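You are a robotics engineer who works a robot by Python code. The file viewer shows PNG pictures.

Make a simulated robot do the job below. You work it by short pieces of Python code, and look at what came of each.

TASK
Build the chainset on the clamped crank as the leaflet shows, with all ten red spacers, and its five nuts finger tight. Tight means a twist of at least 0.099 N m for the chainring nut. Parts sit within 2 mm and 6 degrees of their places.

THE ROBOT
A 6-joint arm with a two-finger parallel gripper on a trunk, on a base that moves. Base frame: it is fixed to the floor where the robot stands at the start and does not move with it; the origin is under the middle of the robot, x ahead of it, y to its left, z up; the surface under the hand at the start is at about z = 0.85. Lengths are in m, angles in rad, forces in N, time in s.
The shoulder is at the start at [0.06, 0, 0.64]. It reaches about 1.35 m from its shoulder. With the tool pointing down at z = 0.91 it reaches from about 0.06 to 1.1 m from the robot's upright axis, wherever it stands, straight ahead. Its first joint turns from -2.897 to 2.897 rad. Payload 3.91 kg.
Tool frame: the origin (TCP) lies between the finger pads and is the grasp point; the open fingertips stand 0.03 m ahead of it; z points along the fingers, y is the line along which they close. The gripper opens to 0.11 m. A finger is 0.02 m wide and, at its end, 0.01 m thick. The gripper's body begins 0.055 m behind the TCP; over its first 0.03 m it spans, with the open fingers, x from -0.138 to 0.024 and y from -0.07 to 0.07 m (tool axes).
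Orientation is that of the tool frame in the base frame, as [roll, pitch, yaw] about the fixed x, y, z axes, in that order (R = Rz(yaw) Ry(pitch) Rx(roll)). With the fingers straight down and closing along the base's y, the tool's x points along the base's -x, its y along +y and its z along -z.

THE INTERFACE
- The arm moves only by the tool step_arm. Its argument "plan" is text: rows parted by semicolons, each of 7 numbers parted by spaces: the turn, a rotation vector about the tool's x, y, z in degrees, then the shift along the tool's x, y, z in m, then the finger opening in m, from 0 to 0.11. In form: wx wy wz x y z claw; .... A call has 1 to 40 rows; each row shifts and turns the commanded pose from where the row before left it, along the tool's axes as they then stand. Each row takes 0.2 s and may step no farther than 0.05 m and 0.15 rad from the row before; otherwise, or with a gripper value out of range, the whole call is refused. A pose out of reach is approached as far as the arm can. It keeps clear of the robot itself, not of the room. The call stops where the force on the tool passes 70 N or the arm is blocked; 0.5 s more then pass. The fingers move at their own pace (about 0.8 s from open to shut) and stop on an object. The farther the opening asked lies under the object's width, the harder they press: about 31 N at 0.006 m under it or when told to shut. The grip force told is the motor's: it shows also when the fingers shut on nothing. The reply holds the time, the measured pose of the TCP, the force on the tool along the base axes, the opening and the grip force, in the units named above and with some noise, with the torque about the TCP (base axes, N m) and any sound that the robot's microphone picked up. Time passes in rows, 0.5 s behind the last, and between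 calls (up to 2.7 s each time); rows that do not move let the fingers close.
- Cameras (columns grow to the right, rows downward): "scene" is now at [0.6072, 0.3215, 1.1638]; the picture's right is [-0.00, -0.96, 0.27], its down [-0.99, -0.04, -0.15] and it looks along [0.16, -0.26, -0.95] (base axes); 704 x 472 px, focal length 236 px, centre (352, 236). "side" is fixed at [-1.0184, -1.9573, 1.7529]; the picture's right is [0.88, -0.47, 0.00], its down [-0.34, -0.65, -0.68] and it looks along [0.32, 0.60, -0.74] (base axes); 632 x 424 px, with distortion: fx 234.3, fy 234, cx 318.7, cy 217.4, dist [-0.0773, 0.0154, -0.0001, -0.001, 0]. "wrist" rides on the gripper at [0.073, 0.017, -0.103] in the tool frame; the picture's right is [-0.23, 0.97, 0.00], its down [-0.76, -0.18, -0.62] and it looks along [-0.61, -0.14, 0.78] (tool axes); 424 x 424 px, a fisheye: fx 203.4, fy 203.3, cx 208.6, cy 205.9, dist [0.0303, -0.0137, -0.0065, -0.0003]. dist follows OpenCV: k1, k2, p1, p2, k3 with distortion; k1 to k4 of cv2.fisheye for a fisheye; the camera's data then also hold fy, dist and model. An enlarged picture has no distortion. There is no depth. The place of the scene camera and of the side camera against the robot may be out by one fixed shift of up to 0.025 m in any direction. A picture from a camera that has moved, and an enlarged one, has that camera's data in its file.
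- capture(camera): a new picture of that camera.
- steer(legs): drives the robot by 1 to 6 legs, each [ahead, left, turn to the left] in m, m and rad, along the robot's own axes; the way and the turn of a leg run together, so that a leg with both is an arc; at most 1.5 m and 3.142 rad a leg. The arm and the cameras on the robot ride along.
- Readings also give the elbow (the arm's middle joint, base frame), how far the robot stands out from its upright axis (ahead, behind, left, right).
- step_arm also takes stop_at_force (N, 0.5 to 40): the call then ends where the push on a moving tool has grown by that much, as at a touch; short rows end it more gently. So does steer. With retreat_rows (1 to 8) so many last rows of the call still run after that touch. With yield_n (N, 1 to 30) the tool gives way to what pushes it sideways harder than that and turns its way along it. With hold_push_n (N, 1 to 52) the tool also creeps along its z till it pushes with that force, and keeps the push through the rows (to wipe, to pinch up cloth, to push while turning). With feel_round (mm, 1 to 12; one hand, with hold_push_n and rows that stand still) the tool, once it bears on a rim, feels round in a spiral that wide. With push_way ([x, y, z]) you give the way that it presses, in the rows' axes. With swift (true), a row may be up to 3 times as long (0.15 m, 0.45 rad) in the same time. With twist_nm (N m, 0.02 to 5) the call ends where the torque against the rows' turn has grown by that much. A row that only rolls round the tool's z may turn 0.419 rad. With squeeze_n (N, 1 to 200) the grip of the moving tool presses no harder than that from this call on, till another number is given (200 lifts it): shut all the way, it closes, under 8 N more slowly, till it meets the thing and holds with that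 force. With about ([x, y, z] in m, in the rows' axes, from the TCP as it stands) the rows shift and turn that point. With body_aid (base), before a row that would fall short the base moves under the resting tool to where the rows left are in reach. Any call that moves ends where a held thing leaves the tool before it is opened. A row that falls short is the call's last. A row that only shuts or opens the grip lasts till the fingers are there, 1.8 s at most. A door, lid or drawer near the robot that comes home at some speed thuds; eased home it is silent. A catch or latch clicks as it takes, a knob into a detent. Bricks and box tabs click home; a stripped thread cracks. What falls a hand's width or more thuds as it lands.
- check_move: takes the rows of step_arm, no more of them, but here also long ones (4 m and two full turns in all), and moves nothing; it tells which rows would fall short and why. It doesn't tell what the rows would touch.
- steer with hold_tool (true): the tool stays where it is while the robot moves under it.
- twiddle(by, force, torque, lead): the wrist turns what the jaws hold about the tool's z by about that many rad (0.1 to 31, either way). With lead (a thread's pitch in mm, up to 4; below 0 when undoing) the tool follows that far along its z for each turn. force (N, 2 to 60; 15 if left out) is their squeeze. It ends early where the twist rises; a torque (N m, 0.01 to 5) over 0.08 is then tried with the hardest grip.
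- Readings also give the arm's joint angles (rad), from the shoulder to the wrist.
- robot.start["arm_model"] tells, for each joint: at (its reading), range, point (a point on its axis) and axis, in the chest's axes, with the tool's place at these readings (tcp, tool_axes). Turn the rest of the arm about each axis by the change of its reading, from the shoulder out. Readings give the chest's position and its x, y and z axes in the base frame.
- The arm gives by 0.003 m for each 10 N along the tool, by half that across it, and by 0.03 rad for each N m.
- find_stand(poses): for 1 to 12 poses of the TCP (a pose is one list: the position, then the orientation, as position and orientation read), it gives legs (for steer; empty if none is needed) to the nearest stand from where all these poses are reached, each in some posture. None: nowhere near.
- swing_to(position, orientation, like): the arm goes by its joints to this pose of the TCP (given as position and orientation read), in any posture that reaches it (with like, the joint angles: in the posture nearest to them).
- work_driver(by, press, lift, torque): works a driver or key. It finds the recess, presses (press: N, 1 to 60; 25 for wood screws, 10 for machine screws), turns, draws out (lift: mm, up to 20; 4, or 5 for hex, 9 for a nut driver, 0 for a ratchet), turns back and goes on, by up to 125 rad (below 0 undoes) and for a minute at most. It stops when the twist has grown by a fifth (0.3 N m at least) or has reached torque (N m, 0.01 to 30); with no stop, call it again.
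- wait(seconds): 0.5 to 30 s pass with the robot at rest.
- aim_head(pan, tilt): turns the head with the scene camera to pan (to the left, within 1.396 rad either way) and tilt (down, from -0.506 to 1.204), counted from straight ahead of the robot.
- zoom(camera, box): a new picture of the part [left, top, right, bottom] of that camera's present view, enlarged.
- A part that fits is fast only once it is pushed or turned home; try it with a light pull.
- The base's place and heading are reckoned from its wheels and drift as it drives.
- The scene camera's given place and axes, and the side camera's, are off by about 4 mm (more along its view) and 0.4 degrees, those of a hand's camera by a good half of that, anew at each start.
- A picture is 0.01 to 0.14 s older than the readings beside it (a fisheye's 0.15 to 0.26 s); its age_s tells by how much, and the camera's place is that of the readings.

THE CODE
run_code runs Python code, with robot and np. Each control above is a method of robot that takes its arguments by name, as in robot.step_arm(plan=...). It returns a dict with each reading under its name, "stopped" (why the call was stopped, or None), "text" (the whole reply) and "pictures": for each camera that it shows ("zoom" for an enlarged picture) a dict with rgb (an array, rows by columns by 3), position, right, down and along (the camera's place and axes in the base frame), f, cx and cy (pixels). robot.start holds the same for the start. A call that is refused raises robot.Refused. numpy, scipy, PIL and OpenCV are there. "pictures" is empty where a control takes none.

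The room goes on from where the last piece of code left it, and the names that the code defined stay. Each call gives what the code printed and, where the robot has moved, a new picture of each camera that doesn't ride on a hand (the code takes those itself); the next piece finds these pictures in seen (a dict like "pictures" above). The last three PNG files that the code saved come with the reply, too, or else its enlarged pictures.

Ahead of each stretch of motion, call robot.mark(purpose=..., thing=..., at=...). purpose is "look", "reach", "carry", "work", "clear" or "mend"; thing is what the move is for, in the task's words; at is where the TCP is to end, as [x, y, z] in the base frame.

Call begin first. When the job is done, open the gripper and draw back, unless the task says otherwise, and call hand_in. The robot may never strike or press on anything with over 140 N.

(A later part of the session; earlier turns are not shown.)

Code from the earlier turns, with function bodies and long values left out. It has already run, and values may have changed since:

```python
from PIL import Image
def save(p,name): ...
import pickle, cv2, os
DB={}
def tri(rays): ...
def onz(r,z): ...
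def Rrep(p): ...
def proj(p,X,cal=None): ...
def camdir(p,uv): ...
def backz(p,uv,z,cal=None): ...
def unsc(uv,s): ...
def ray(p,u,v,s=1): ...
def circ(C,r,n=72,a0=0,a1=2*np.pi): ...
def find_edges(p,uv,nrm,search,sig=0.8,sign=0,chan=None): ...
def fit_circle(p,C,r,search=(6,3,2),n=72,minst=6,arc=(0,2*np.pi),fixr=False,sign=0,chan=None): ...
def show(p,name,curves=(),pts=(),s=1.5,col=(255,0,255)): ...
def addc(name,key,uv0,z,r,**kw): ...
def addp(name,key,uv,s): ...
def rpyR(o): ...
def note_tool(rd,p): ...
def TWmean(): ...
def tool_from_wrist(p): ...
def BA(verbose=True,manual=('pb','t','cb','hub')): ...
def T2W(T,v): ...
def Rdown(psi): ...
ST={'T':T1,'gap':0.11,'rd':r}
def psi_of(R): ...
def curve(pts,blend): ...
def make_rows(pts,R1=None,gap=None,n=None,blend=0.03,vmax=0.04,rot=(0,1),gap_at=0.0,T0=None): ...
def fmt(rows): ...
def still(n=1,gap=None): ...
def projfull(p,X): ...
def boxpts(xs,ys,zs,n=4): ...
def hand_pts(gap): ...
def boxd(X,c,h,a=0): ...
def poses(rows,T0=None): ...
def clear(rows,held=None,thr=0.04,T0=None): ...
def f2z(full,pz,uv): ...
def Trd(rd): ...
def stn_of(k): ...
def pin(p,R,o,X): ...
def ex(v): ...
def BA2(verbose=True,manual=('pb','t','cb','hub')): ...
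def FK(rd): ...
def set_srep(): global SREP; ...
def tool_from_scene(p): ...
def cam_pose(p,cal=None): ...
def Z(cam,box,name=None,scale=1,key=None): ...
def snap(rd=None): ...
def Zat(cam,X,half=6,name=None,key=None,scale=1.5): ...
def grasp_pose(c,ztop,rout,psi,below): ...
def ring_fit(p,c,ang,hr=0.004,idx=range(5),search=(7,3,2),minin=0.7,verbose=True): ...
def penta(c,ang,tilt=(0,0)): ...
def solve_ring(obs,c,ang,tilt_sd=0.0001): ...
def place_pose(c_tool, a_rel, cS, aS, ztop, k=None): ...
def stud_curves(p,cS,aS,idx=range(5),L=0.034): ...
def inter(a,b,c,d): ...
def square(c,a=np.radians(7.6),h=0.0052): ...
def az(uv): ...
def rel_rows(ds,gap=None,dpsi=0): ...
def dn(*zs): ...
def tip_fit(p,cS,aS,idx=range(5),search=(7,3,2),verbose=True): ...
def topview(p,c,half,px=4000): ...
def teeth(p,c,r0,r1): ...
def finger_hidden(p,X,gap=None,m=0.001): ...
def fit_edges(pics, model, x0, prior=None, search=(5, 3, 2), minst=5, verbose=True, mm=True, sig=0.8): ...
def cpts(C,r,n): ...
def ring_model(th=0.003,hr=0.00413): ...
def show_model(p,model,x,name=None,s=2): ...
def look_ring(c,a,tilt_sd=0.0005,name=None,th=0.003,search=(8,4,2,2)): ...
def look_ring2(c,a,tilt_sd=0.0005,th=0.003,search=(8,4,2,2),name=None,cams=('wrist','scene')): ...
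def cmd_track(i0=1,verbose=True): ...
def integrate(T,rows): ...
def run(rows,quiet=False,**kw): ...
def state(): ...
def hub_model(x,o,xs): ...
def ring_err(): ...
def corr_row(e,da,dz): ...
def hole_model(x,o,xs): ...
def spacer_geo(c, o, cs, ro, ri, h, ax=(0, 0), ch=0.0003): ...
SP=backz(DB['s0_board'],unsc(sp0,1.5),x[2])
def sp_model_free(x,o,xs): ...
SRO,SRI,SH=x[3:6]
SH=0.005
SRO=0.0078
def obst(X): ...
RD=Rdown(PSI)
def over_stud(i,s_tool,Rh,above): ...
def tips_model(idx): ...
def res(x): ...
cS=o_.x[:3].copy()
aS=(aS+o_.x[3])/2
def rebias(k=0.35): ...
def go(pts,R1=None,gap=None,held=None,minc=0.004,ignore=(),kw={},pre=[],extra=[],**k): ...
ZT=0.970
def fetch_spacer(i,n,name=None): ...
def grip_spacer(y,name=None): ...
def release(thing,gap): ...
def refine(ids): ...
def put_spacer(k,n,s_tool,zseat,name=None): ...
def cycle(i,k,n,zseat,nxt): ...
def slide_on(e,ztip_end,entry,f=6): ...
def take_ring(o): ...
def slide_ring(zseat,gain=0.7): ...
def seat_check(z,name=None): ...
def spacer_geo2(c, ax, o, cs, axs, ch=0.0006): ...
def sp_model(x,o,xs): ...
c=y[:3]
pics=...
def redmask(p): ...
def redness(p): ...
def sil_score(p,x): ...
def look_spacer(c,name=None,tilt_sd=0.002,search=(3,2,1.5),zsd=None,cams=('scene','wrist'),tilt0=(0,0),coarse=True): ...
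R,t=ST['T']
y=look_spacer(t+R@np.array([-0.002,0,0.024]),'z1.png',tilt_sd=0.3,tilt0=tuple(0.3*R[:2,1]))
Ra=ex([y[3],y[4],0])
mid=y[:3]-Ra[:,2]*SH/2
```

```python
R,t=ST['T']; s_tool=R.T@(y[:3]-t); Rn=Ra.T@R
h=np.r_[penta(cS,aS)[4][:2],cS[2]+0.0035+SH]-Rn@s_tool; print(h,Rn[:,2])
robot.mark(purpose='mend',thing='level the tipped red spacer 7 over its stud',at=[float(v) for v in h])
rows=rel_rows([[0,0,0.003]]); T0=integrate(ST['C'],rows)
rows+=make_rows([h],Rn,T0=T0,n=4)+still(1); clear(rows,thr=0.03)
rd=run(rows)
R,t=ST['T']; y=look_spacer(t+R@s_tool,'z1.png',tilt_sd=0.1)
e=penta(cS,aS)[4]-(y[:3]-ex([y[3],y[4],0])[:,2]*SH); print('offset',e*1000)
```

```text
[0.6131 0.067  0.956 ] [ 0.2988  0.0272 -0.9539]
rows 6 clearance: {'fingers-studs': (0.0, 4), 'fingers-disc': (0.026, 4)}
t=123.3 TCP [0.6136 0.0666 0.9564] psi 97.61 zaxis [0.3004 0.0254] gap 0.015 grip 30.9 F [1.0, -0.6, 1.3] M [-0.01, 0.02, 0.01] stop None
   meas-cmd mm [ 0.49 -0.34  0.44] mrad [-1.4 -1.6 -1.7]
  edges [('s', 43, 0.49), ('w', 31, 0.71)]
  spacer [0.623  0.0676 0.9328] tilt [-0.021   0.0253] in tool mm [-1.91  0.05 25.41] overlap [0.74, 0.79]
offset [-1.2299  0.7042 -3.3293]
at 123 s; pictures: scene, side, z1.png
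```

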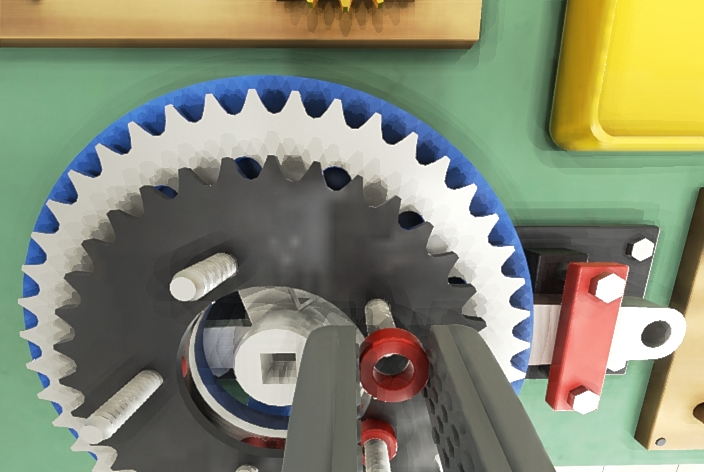

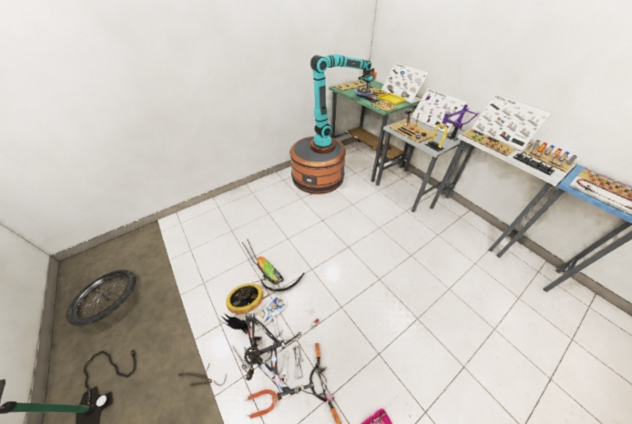

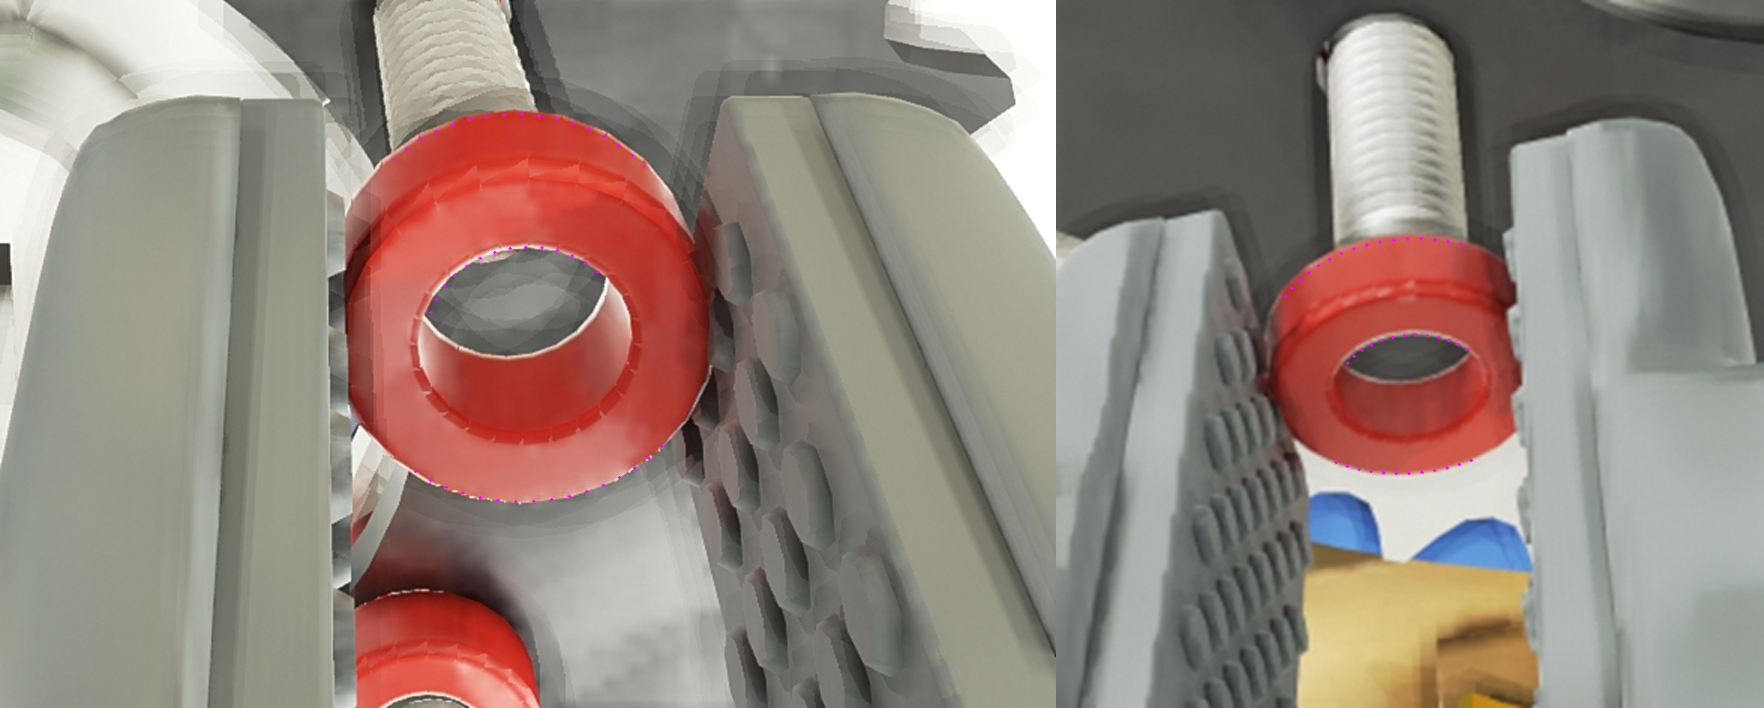

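```python
R,t=ST['T']; top=t+R@s_tool; e=penta(cS,aS)[4]-(top-[0,0,SH]); print(e*1000)
low=(t+np.array([[0.01,0.008,0.03],[-0.01,0.008,0.03]])@R.T)[:,2].min(); total=low-0.9061-0.0012; print(low,total)
first=-e[2]-0.0015; left=total-first-0.0055
robot.mark(purpose='carry',thing='red spacer 7 onto a stud',at=[float(t[0]),float(t[1]),float(t[2]-total)])
rd=run(rel_rows([[e[0]*0.9,e[1]*0.9,-first]]+dn(.0015,.002,left/2,left/2,.002)),stop_at_force=6)
assert not rd['stopped']
release('red spacer 7',0.024)
y=look_spacer(np.r_[penta(cS,aS)[4][:2],0.9111],'z1.png',coarse=False)
```

```text
[-0.5438  0.3962 -3.96  ]
0.9246903910605995 0.017390391060599454
t=125.0 TCP [0.6128 0.0674 0.9395] psi 97.61 zaxis [0.3004 0.025 ] gap 0.015 grip 31.3 F [-0.6, 0.3, 0.3] M [0.0, -0.01, 0.03] stop None
   meas-cmd mm [0.2  0.07 0.95] mrad [-1.8 -1.6 -1.8]
t=125.5 TCP [0.6128 0.0674 0.9394] psi 97.61 zaxis [0.2994 0.0248] gap 0.0239 grip 0.0 F [0.3, 0.2, 0.4] M [-0.01, 0.02, -0.03] stop None
   > mean force: [0.27, 0.08, -0.17]
   meas-cmd mm [0.17 0.07 0.79] mrad [-1.9 -0.6 -1.8]
  edges [('s', 35, 0.43), ('w', 57, 0.61)]
  spacer [0.6213 0.0682 0.9113] tilt [ 0.0002 -0.0005] in tool mm [ 0.25  0.13 29.34] overlap [0.4, 0.48]
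at 126 s; pictures: scene, side, z1.png
```

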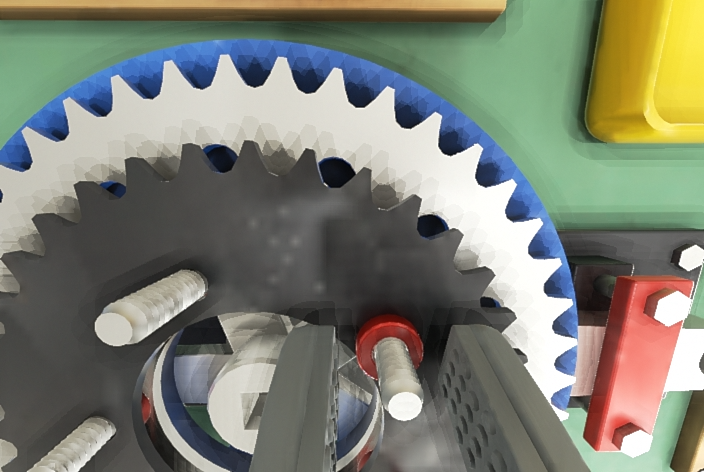

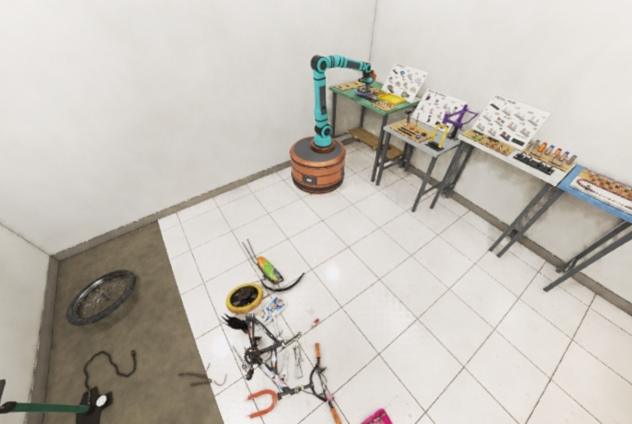

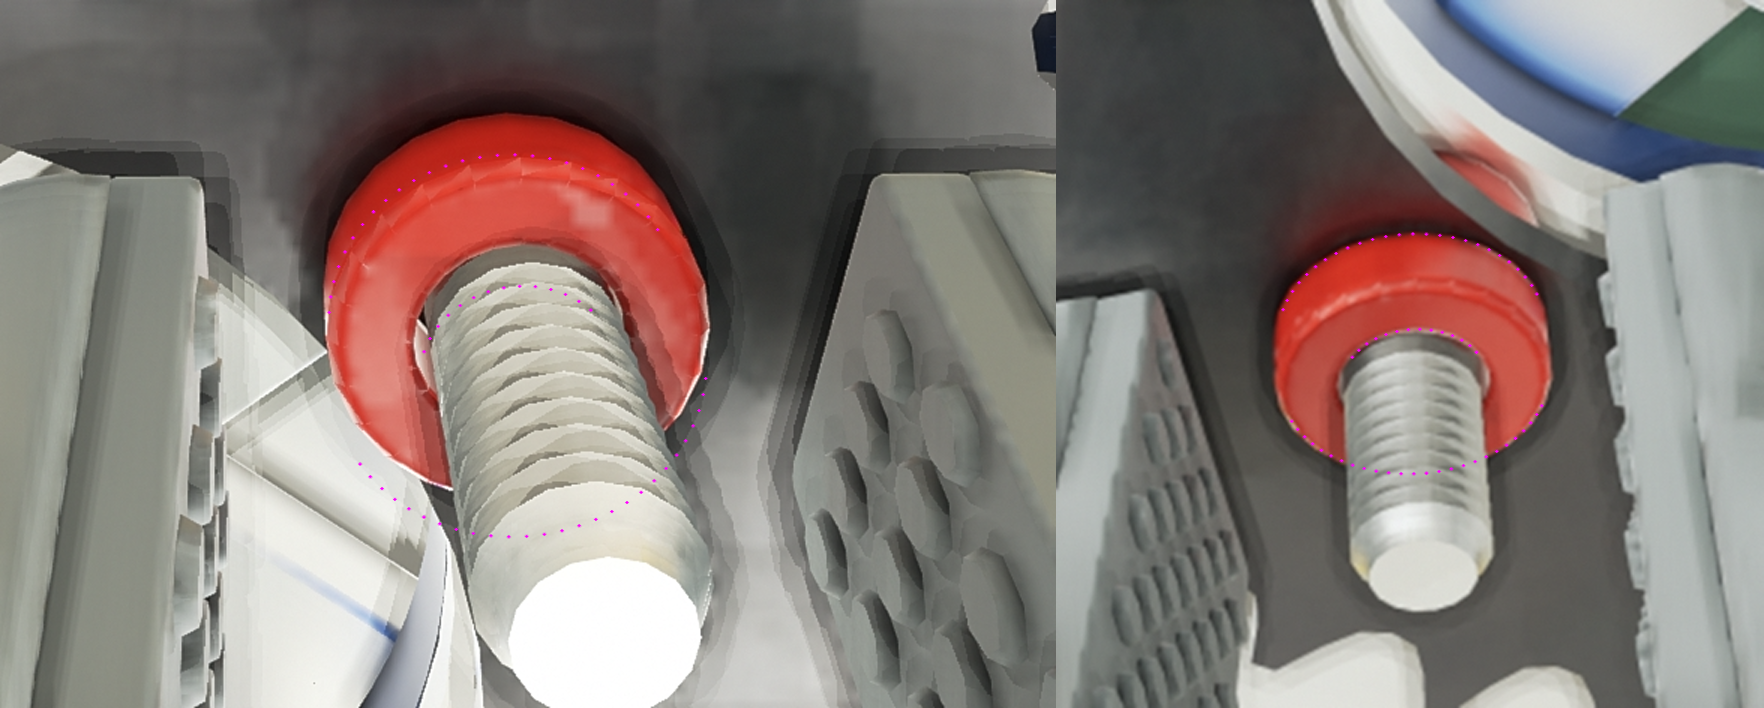

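```python
def grip_spacer(y,name=None):
    rd=run(still(1,0.0)); assert 0.013<rd['finger_gap']<0.016
    R,t=ST['T']; d=R.T@(y[:3]-t); d[1]=0; d[2]-=0.0004
    y=look_spacer(t+R@d,name,tilt_sd=0.03); assert min(ST['sc'])>0.66,ST['sc']; return R.T@(y[:3]-t),y
def put_spacer(k,n,s_tool,zseat,name=None):
    t=ST['C'][1]; h=over_stud(k,s_tool,RD,0.0035)
    robot.mark(purpose='carry',thing='red spacer %d onto a stud'%n,at=[float(h[0]),float(h[1]),zseat+0.031])
    go([[t[0],t[1],ZT-0.002],[h[0],h[1],ZT],h],RD,blend=[0.055,0.011])
    R,t=ST['T']; y=look_spacer(t+R@s_tool,'h%d.png'%n,tilt_sd=0.03); s2=R.T@(y[:3]-t)
    assert np.linalg.norm(s2-s_tool)<0.0007 and np.abs(y[3:]).max()<0.06 and min(ST['sc'])>0.66,(s2,s_tool)
    e=penta(cS,aS)[k]-(t+R@(s2+s_tool)/2); print('  offset mm',np.round(e*1000,2)); assert np.hypot(*e[:2])<0.0025
    rd=slide_on(e,zseat+0.0012,-e[2]-SH)
    assert not rd['stopped'],rd['stopped']
    R,t=ST['T']; y=look_spacer(t+R@s_tool,name,tilt_sd=0.02,coarse=False)
    assert y[2]-SH-zseat<0.004 and min(ST['sc'])>0.3
    release('red spacer %d'%n,0.024)
    y=look_spacer(np.r_[penta(cS,aS)[k][:2],zseat+SH],name,coarse=False); print('  seated? dz mm %.2f'%((y[2]-zseat-SH)*1000)); assert abs(y[2]-zseat-SH)<0.0012
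rebias(0.5)
cycle(2,2,8,0.9060,[3,4])
cycle(3,0,9,0.9060,[4])
```

```text
rows 13 clearance: {'fingers-table': (0.008, 12), 'fingers-studs': (-0.014, 0)}
t=128.5 TCP [ 0.6139 -0.2153  0.8962] psi 97.55 zaxis [ 0.0032 -0.0058] gap 0.0239 grip 0.1 F [0.8, 0.4, -0.3] M [0.03, 0.03, 0.02] stop None
   meas-cmd mm [-1.1   0.06  1.4 ] mrad [-5.8 -3.2  0.8]
  edges [('s', 57, 0.65), ('w', 67, 0.52)]
  spacer [ 0.6147 -0.2154  0.8696] tilt [-0.0006  0.0003] in tool mm [-0.8  -0.05 26.56] overlap [0.63, 0.95]
Traceback (most recent call last):
  File "code72", line 20, in <module>
    cycle(2,2,8,0.9060,[3,4])
    ~~~~~^^^^^^^^^^^^^^^^^^^^
  File "code60", line 8, in cycle
    y=fetch_spacer(i,n); refine(nxt); s_tool,y=grip_spacer(y); put_spacer(k,n,s_tool,zseat,'z%d.png'%n)
  File "code58", line 19, in fetch_spacer
    assert abs(d[0])<0.003 and abs(d[1])<0.002 and 0.0235<d[2]<0.0262,d
           ^^^^^^^^^^^^^^^^^^^^^^^^^^^^^^^^^^^^^^^^^^^^^^^^^^^^^^^^^^
AssertionError: [-0.0008 -0.      0.0266]
at 129 s; pictures: scene, side, 442_zoom.png, 443_zoom.png
```

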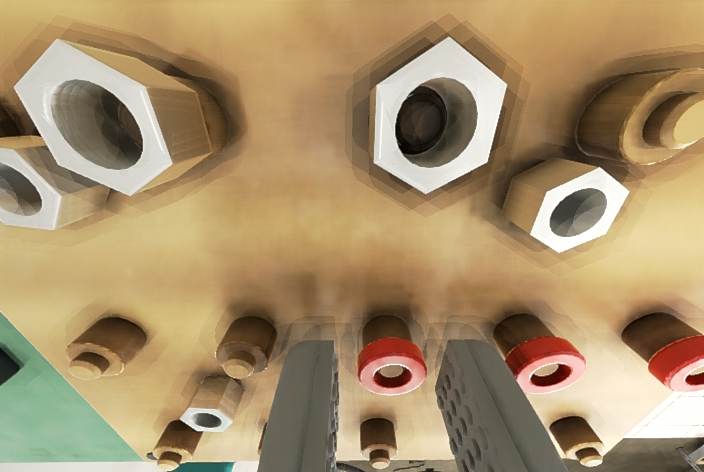

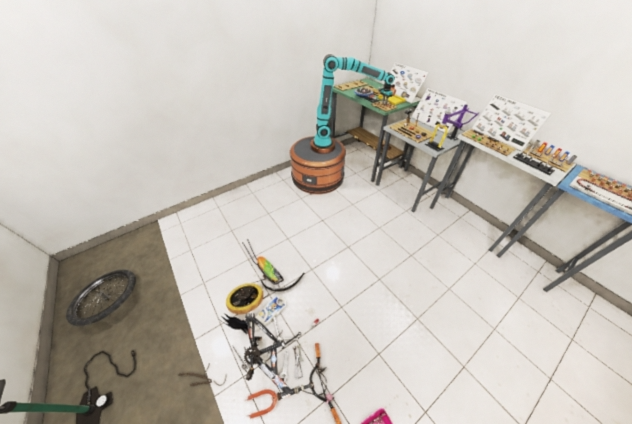

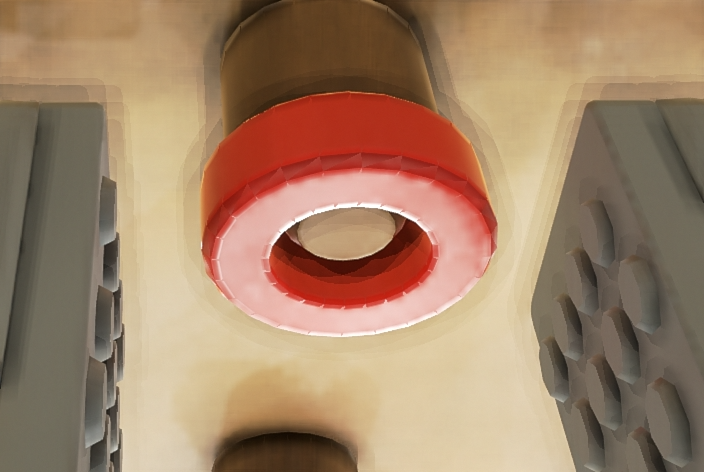

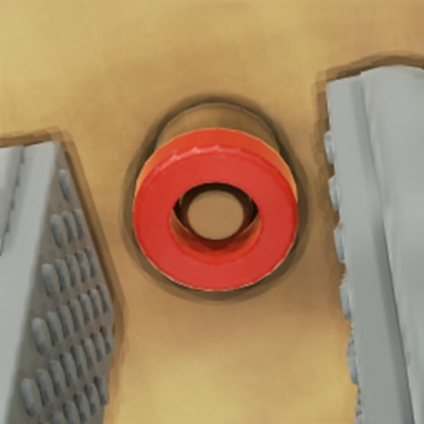

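```python
NAF=0.013; NH=0.010; NRI=0.0043
def hexv(c,a,af=NAF): return np.array(c)+af/np.sqrt(3)*np.array([[np.cos(a+np.pi/6+k*np.pi/3),np.sin(a+np.pi/6+k*np.pi/3),0] for k in range(6)])  # a: normal of a flat
def nut_geo(c,a,ax=(0,0),af=NAF,ri=NRI):
    V=hexv([0,0,0],a,af); X=[];T=[]
    for k in range(6):
        for s_ in np.linspace(0.12,0.88,8): X.append(V[k]*(1-s_)+V[(k+1)%6]*s_); T.append((V[(k+1)%6]-V[k])/np.linalg.norm(V[1]-V[0]))
    Xi,Ti,_=cpts([0,0,0],ri,32); Ra=ex([ax[0],ax[1],0])
    return c+np.vstack([X,Xi])@Ra.T,np.vstack([T,Ti])@Ra.T
def nut_model(x,o,xs): return nut_geo(x[:3],x[3],x[4:6])
def nut_free(x,o,xs): return nut_geo(x[:3],x[3],af=x[4],ri=x[5])
# size from the stereo pair of the loose nut, stored earlier
pp=[DB['s10_n'],DB['w10_n']]; v=backz(pp[0],unsc((1217-636,176),1.5),0.867)[0]; c=backz(pp[0],unsc((1160-636,394),1.5),0.867)[0]
x=fit_edges(pp,nut_free,np.r_[c,np.arctan2(*(v-c)[[1,0]])-np.pi/6,0.013,0.0043],search=(6,3,2)); print(x,np.degrees(x[3])%60)
NUT={'E':np.r_[x[:4]]}; NAF,NRI=x[4:6]; zb=x[2]
def nut_model(x,o,xs): return nut_geo(x[:3],x[3],x[4:6],NAF,NRI)
ims=[]
for nm_,cu,vu,z in [('B',(98,124),(57,39),zb+0.009),('C',(440,120),(449,37),zb+0.009),('D',(579,212),(599,167),zb)]:
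    c=backz(ST['s'],cu,z)[0]; v=backz(ST['s'],vu,z)[0]; sc_=NAF/np.sqrt(3)/np.linalg.norm(v-c); o_=cam_pose(ST['s'])[1]; c=o_+(c-o_)*sc_; v=o_+(v-o_)*sc_
    p=Zat('scene',circ(c,0.01,8),6); x=fit_edges([p],nut_model,np.r_[c,np.arctan2(*(v-c)[[1,0]])-np.pi/6,0,0],lambda x:x[4:]/0.002,search=(4,2,1.5))
    print(nm_,x[:3],np.degrees(x[3])%60); NUT[nm_]=x[:4]; ims.append(show_model(p,nut_model,x,s=0.8))
Image.fromarray(np.hstack(ims)).save('nuts.png')
DB['s_nuts']=ST['s']; refine([3,4])
```

```text
edges [('s', 80, 1.0), ('w', 47, 0.23)]
[ 0.5827 -0.167   0.8666 -1.0535  0.013   0.0043] 59.638719098629444
  edges [('s', 80, 0.99)]
B [ 0.6622 -0.173   0.874 ] 37.46361059706331
  edges [('s', 67, 0.55)]
C [ 0.667  -0.2092  0.8728] 37.56270276901036
  edges [('s', 80, 1.0)]
D [ 0.657  -0.238   0.8662] 37.5759045775844
  refine 3 [ 0.1  -0.19]
at 129 s; pictures: nuts.png
```

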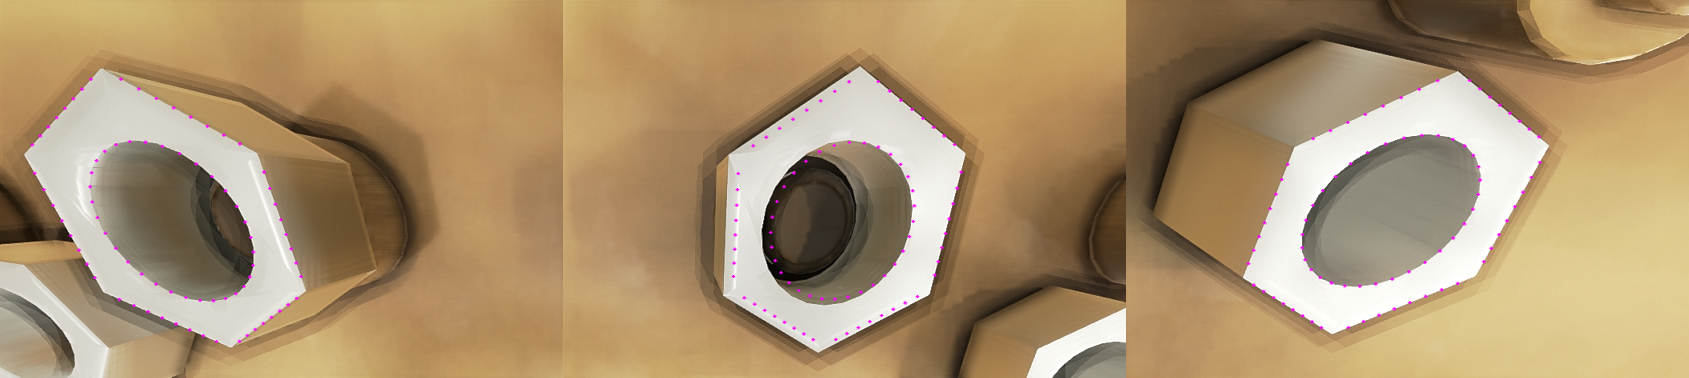

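```python
def grip_spacer(y,name=None):
    R,t=ST['T']; d=R.T@(y[:3]-t); pre=[]
    if d[2]>0.0256: pre=rel_rows(dn(d[2]-0.0247))
    rd=run(pre+still(1,0.0)); assert 0.013<rd['finger_gap']<0.016
    R,t=ST['T']; d=R.T@(y[:3]-t); d[1]=0; d[2]-=0.0004
    y=look_spacer(t+R@d,name,tilt_sd=0.03); assert ST['sc'][0]>0.5 and ST['sc'][1]>0.68,ST['sc']; return R.T@(y[:3]-t),y
def fetch_spacer(i,n,name=None):
    t=ST['C'][1]; g=np.r_[SP[i][:2],0.8699-SH-0.0005+0.03]
    robot.mark(purpose='reach',thing='red spacer %d'%n,at=[float(v) for v in g])
    go([[t[0],t[1],ZT+0.004],[g[0],g[1],ZT-0.008],g],RD,gap=0.024,gap_at=0.3,blend=[0.016,0.042],extra=still(1,0.024),rot=(0.2,0.7))
    y=look_spacer(SP[i],name); SP[i]=y[:3]; R,t=ST['T']; d=R.T@(y[:3]-t)
    assert abs(d[0])<0.003 and abs(d[1])<0.002 and 0.023<d[2]<0.028,d
    return y
s_tool,y=grip_spacer(np.r_[SP[2],0,0],'g8.png')
put_spacer(2,8,s_tool,0.9060,'z8.png')
```

```text
t=129.2 TCP [ 0.6148 -0.216   0.8946] psi 97.55 zaxis [ 0.0023 -0.0052] gap 0.0149 grip 30.9 F [0.8, -0.3, 1.2] M [-0.01, -0.05, 0.0] stop None
   meas-cmd mm [ 0.17 -0.66  1.21] mrad [-3.2 -1.2  0.6]
  edges [('s', 41, 0.76), ('w', 34, 0.56)]
  spacer [ 0.6156 -0.2158  0.8704] tilt [ 0.0025 -0.003 ] in tool mm [-0.83  0.2  24.19] overlap [0.64, 0.87]
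rows 14 clearance: {'fingers-studs': (0.003, 13)}
t=133.3 TCP [0.5489 0.106  0.9572] psi 97.57 zaxis [ 0.002  -0.0028] gap 0.0148 grip 30.9 F [0.8, 0.4, 0.2] M [-0.01, 0.01, -0.01] stop None
   meas-cmd mm [-0.15 -0.93  0.07] mrad [-2.8 -2.   1.2]
  edges [('s', 44, 0.61), ('w', 40, 0.72)]
  spacer [0.5497 0.1062 0.933 ] tilt [0.0016 0.0099] in tool mm [-0.81  0.11 24.28] overlap [0.83, 0.81]
  offset mm [ 0.12  1.05 -8.55]
t=135.1 TCP [0.5486 0.1073 0.9372] psi 97.57 zaxis [ 0.0024 -0.0034] gap 0.0148 grip 30.7 F [0.5, -0.3, 0.2] M [-0.05, 0.02, -0.01] stop None
   meas-cmd mm [-0.46  0.02  0.06] mrad [-2.4 -1.7  0.8]
  edges [('s', 43, 0.72), ('w', 27, 0.78)]
  spacer [0.5494 0.1074 0.9129] tilt [-0.0184  0.022 ] in tool mm [-0.75  0.06 24.33] overlap [0.54, 0.52]
t=135.7 TCP [0.5485 0.1075 0.937 ] psi 97.57 zaxis [ 0.0014 -0.0037] gap 0.024 grip 0.1 F [0.9, -0.5, 0.0] M [0.02, 0.0, 0.0] stop None
   > mean force: [0.12, -0.11, 0.02]
   meas-cmd mm [-0.47  0.21 -0.19] mrad [-2.7 -0.7  0.8]
  edges [('s', 63, 0.6), ('w', 43, 0.7)]
  spacer [0.5496 0.1075 0.9108] tilt [0.0001 0.    ] in tool mm [-0.98 -0.03 26.16] overlap [0.44, 0.56]
  seated? dz mm -0.19
at 136 s; pictures: scene, side, g8.png, h8.png, z8.png
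```

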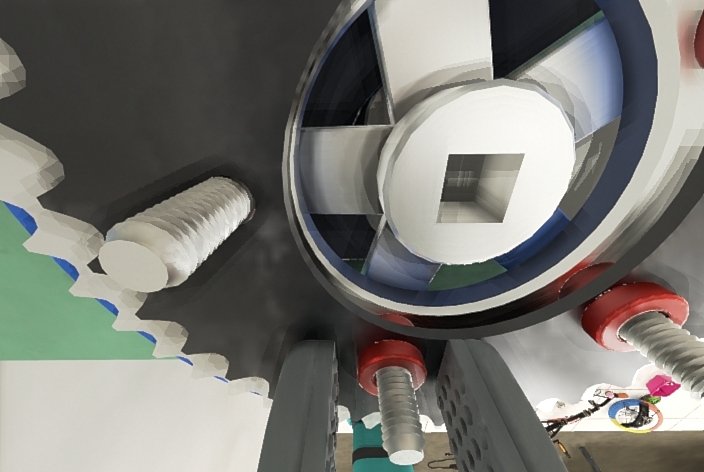

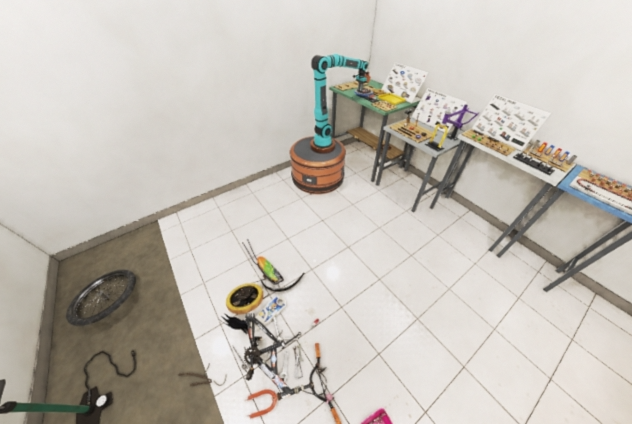

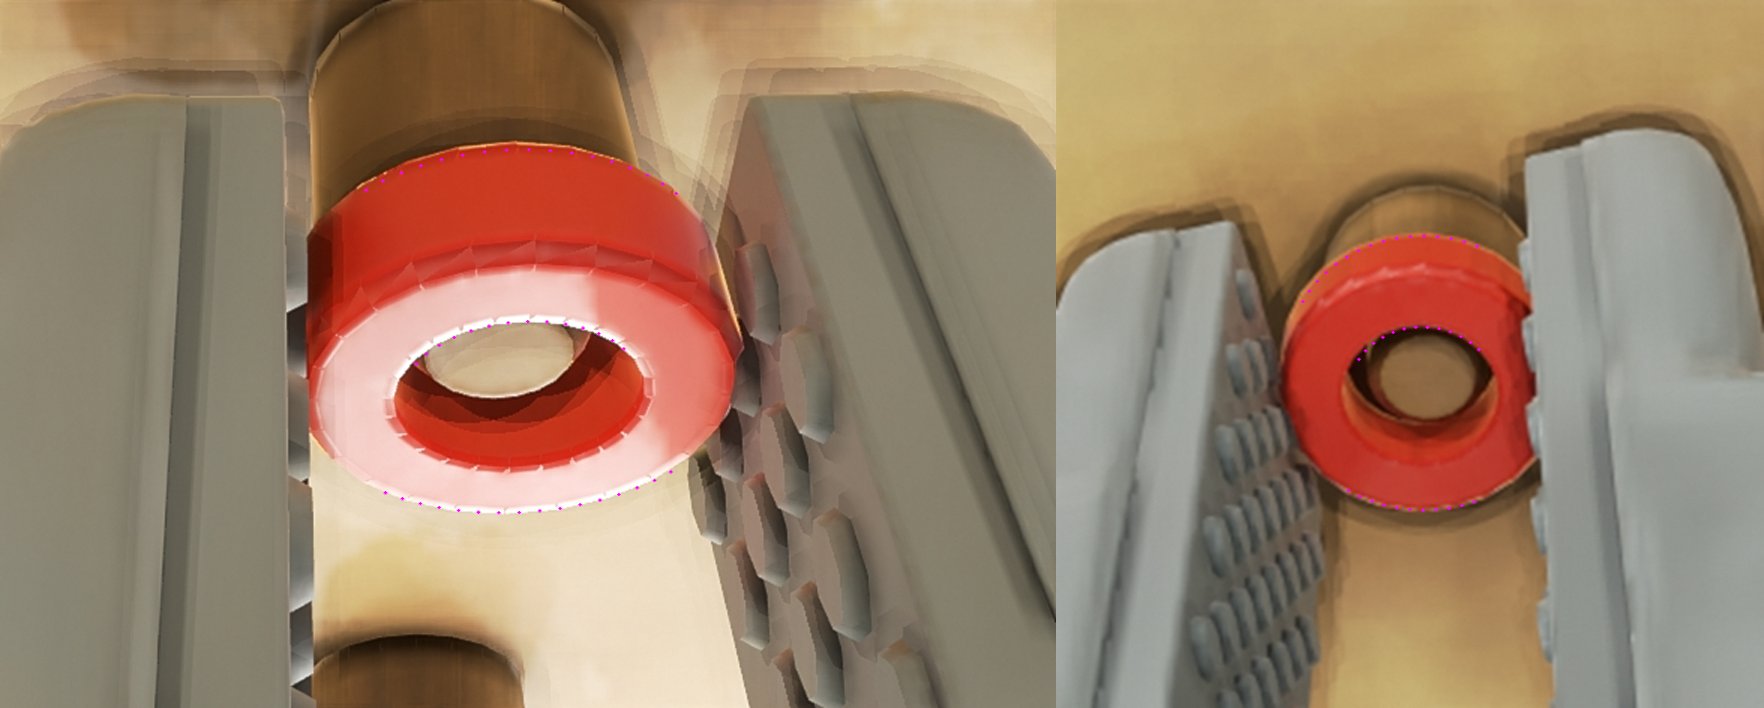

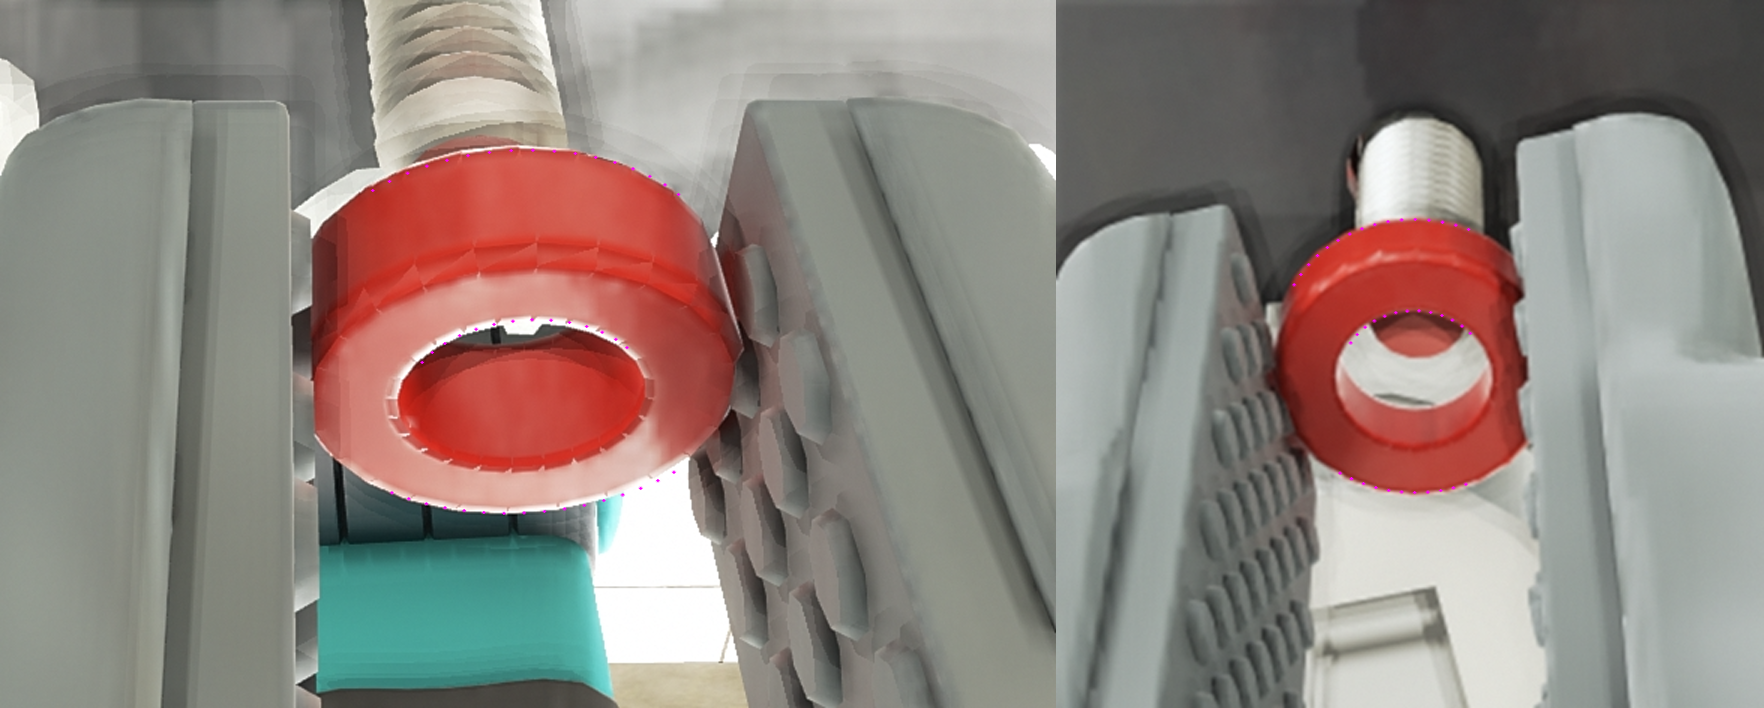

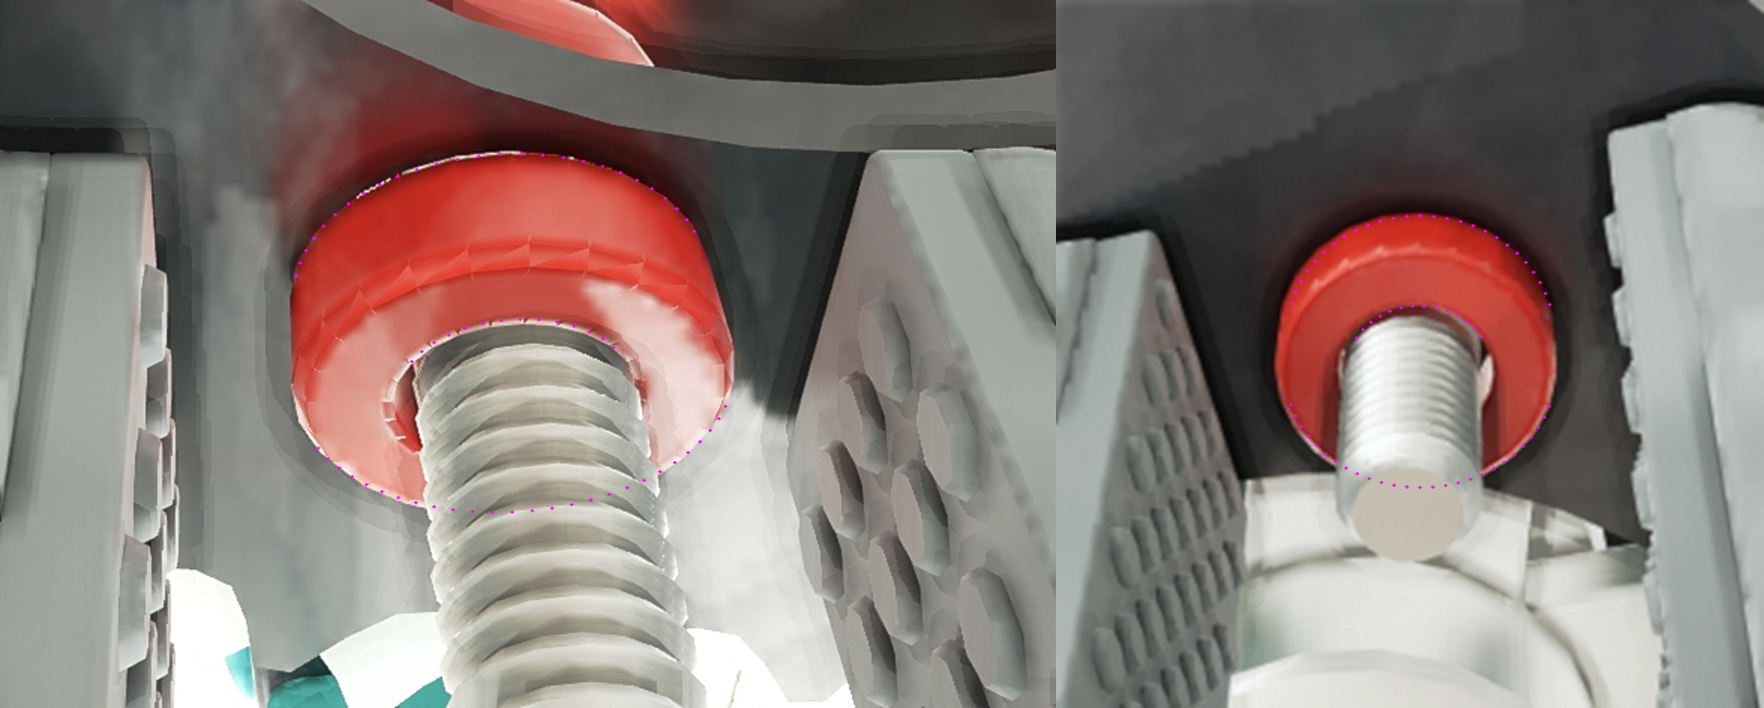

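```python
y=fetch_spacer(3,9); refine([4]); DB['s_n9']=ST['s']; DB['w_n9']=ST['w']
DB['s_nD']=Zat('scene',circ(NUT['D'][:3],0.022,8),6); DB['w_nD']=Zat('wrist',circ(NUT['D'][:3],0.022,8),3)
s_tool,y=grip_spacer(y); put_spacer(0,9,s_tool,0.9060,'z9.png')
cycle(4,1,10,0.9060,[])
```

```text
rows 17 clearance: {'fingers-table': (0.007, 16), 'fingers-studs': (-0.015, 0)}
t=140.4 TCP [ 0.6197 -0.2511  0.895 ] psi 97.58 zaxis [ 0.0014 -0.0026] gap 0.024 grip 0.1 F [0.2, -0.3, 1.0] M [-0.01, 0.03, 0.0] stop None
   meas-cmd mm [-0.43 -0.22  0.56] mrad [-2.6 -1.4  1.3]
  edges [('s', 67, 0.57), ('w', 55, 0.62)]
  spacer [ 0.6207 -0.2504  0.8709] tilt [-0.0001 -0.0002] in tool mm [-1.04  0.58 24.07] overlap [0.63, 0.94]
  refine 4 [-0.85 -0.99]
t=140.9 TCP [ 0.6195 -0.251   0.8949] psi 97.58 zaxis [ 0.0007 -0.0018] gap 0.0149 grip 31.0 F [0.2, -0.3, 0.6] M [0.01, -0.02, 0.02] stop None
   > mean force: [0.38, 0.05, 0.46]
   meas-cmd mm [-0.49 -0.03  0.29] mrad [-0.9 -0.2  0.9]
  edges [('s', 42, 0.71), ('w', 38, 0.58)]
  spacer [ 0.6199 -0.2508  0.8705] tilt [ 0.0039 -0.0025] in tool mm [-0.35  0.2  24.36] overlap [0.62, 0.86]
rows 16 clearance: {'fingers-studs': (0.003, 15)}
t=145.2 TCP [0.6305 0.1168 0.9579] psi 97.57 zaxis [ 0.0004 -0.0026] gap 0.0148 grip 31.2 F [0.5, -0.1, 0.4] M [0.01, -0.01, 0.02] stop None
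   meas-cmd mm [-0.07 -0.78  0.59] mrad [-2.6 -0.4  1.2]
  edges [('s', 46, 0.85), ('w', 30, 0.53)]
  spacer [0.6309 0.1171 0.9335] tilt [-0.0018  0.0122] in tool mm [-0.41  0.24 24.46] overlap [0.7, 0.74]
  offset mm [ 0.04  0.83 -9.05]
t=147.2 TCP [0.6302 0.1181 0.9363] psi 97.58 zaxis [ 0.0005 -0.003 ] gap 0.0148 grip 31.3 F [-0.9, -0.4, 0.4] M [-0.01, -0.01, -0.05] stop None
   meas-cmd mm [-0.37  0.24 -0.51] mrad [-2.1 -0.4  0.9]
  edges [('s', 39, 0.56), ('w', 29, 0.9)]
  spacer [0.6305 0.1181 0.9119] tilt [-0.0191  0.0329] in tool mm [-0.24  0.06 24.43] overlap [0.48, 0.53]
t=147.7 TCP [0.6302 0.1182 0.9363] psi 97.58 zaxis [-0.0007 -0.0033] gap 0.0235 grip 0.0 F [0.0, -0.6, 1.2] M [0.04, 0.0, 0.04] stop None
   > mean force: [-0.02, -0.46, 0.92]
   meas-cmd mm [-0.39  0.33 -0.55] mrad [-2.3  0.8  1. ]
  edges [('s', 63, 0.6), ('w', 41, 0.71)]
  spacer [0.6308 0.1181 0.9108] tilt [-0.0002  0.0002] in tool mm [-0.62 -0.13 25.45] overlap [0.45, 0.53]
  seated? dz mm -0.18
rows 18 clearance: {'fingers-table': (0.007, 17), 'fingers-studs': (-0.015, 0)}
t=152.4 TCP [ 0.6228 -0.2872  0.8941] psi 97.58 zaxis [-0.0004 -0.0021] gap 0.0235 grip 0.1 F [0.2, -0.6, 0.1] M [0.04, 0.0, -0.01] stop None
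   meas-cmd mm [-1.21 -0.04 -0.23] mrad [-2.1  0.4  1.4]
  edges [('s', 67, 0.64), ('w', 48, 0.48)]
  spacer [ 0.6247 -0.2864  0.8705] tilt [-0.0002 -0.0002] in tool mm [-1.96  0.58 23.63] overlap [0.64, 0.9]
t=153.0 TCP [ 0.6236 -0.2871  0.8941] psi 97.58 zaxis [-0.0015 -0.0013] gap 0.0149 grip 31.1 F [-0.9, -0.1, 0.9] M [-0.01, 0.02, 0.03] stop None
   > mean force: [-0.34, -0.06, 0.44]
   meas-cmd mm [-0.01 -0.01 -0.2 ] mrad [-0.5  1.4  0.9]
  edges [('s', 30, 0.5), ('w', 31, 0.77)]
  spacer [ 0.6255 -0.2871  0.8698] tilt [ 0.0005 -0.0834] in tool mm [-1.93 -0.16 24.31] overlap [0.55, 0.75]
rows 18 clearance: {'fingers-studs': (0.003, 17)}
t=157.5 TCP [0.5842 0.1434 0.9574] psi 97.58 zaxis [-0.0015 -0.0025] gap 0.0148 grip 31.1 F [-0.8, 0.4, -0.2] M [-0.03, 0.04, 0.02] stop None
   meas-cmd mm [-0.4   1.51  0.15] mrad [-2.5  1.5  1.4]
  edges [('s', 44, 0.57), ('w', 38, 0.74)]
  spacer [0.586  0.1437 0.9338] tilt [-0.0356 -0.0121] in tool mm [-1.9   0.07 23.62] overlap [0.78, 0.82]
Traceback (most recent call last):
  File "code75", line 5, in <module>
    cycle(4,1,10,0.9060,[])
    ~~~~~^^^^^^^^^^^^^^^^^^
  File "code60", line 8, in cycle
    y=fetch_spacer(i,n); refine(nxt); s_tool,y=grip_spacer(y); put_spacer(k,n,s_tool,zseat,'z%d.png'%n)
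                                                               ~~~~~~~~~~^^^^^^^^^^^^^^^^^^^^^^^^^^^^^^
  File "code72", line 11, in put_spacer
    assert np.linalg.norm(s2-s_tool)<0.0007 and np.abs(y[3:]).max()<0.06 and min(ST['sc'])>0.66,(s2,s_tool)
           ^^^^^^^^^^^^^^^^^^^^^^^^^^^^^^^^^^^^^^^^^^^^^^^^^^^^^^^^^^^^^^^^^^^^^^^^^^^^^^^^^^^^
AssertionError: (array([-0.0019,  0.0001,  0.0236]), array([-0.0019, -0.0002,  0.0243]))
at 158 s; pictures: scene, side, h9.png, z9.png, h10.png
```

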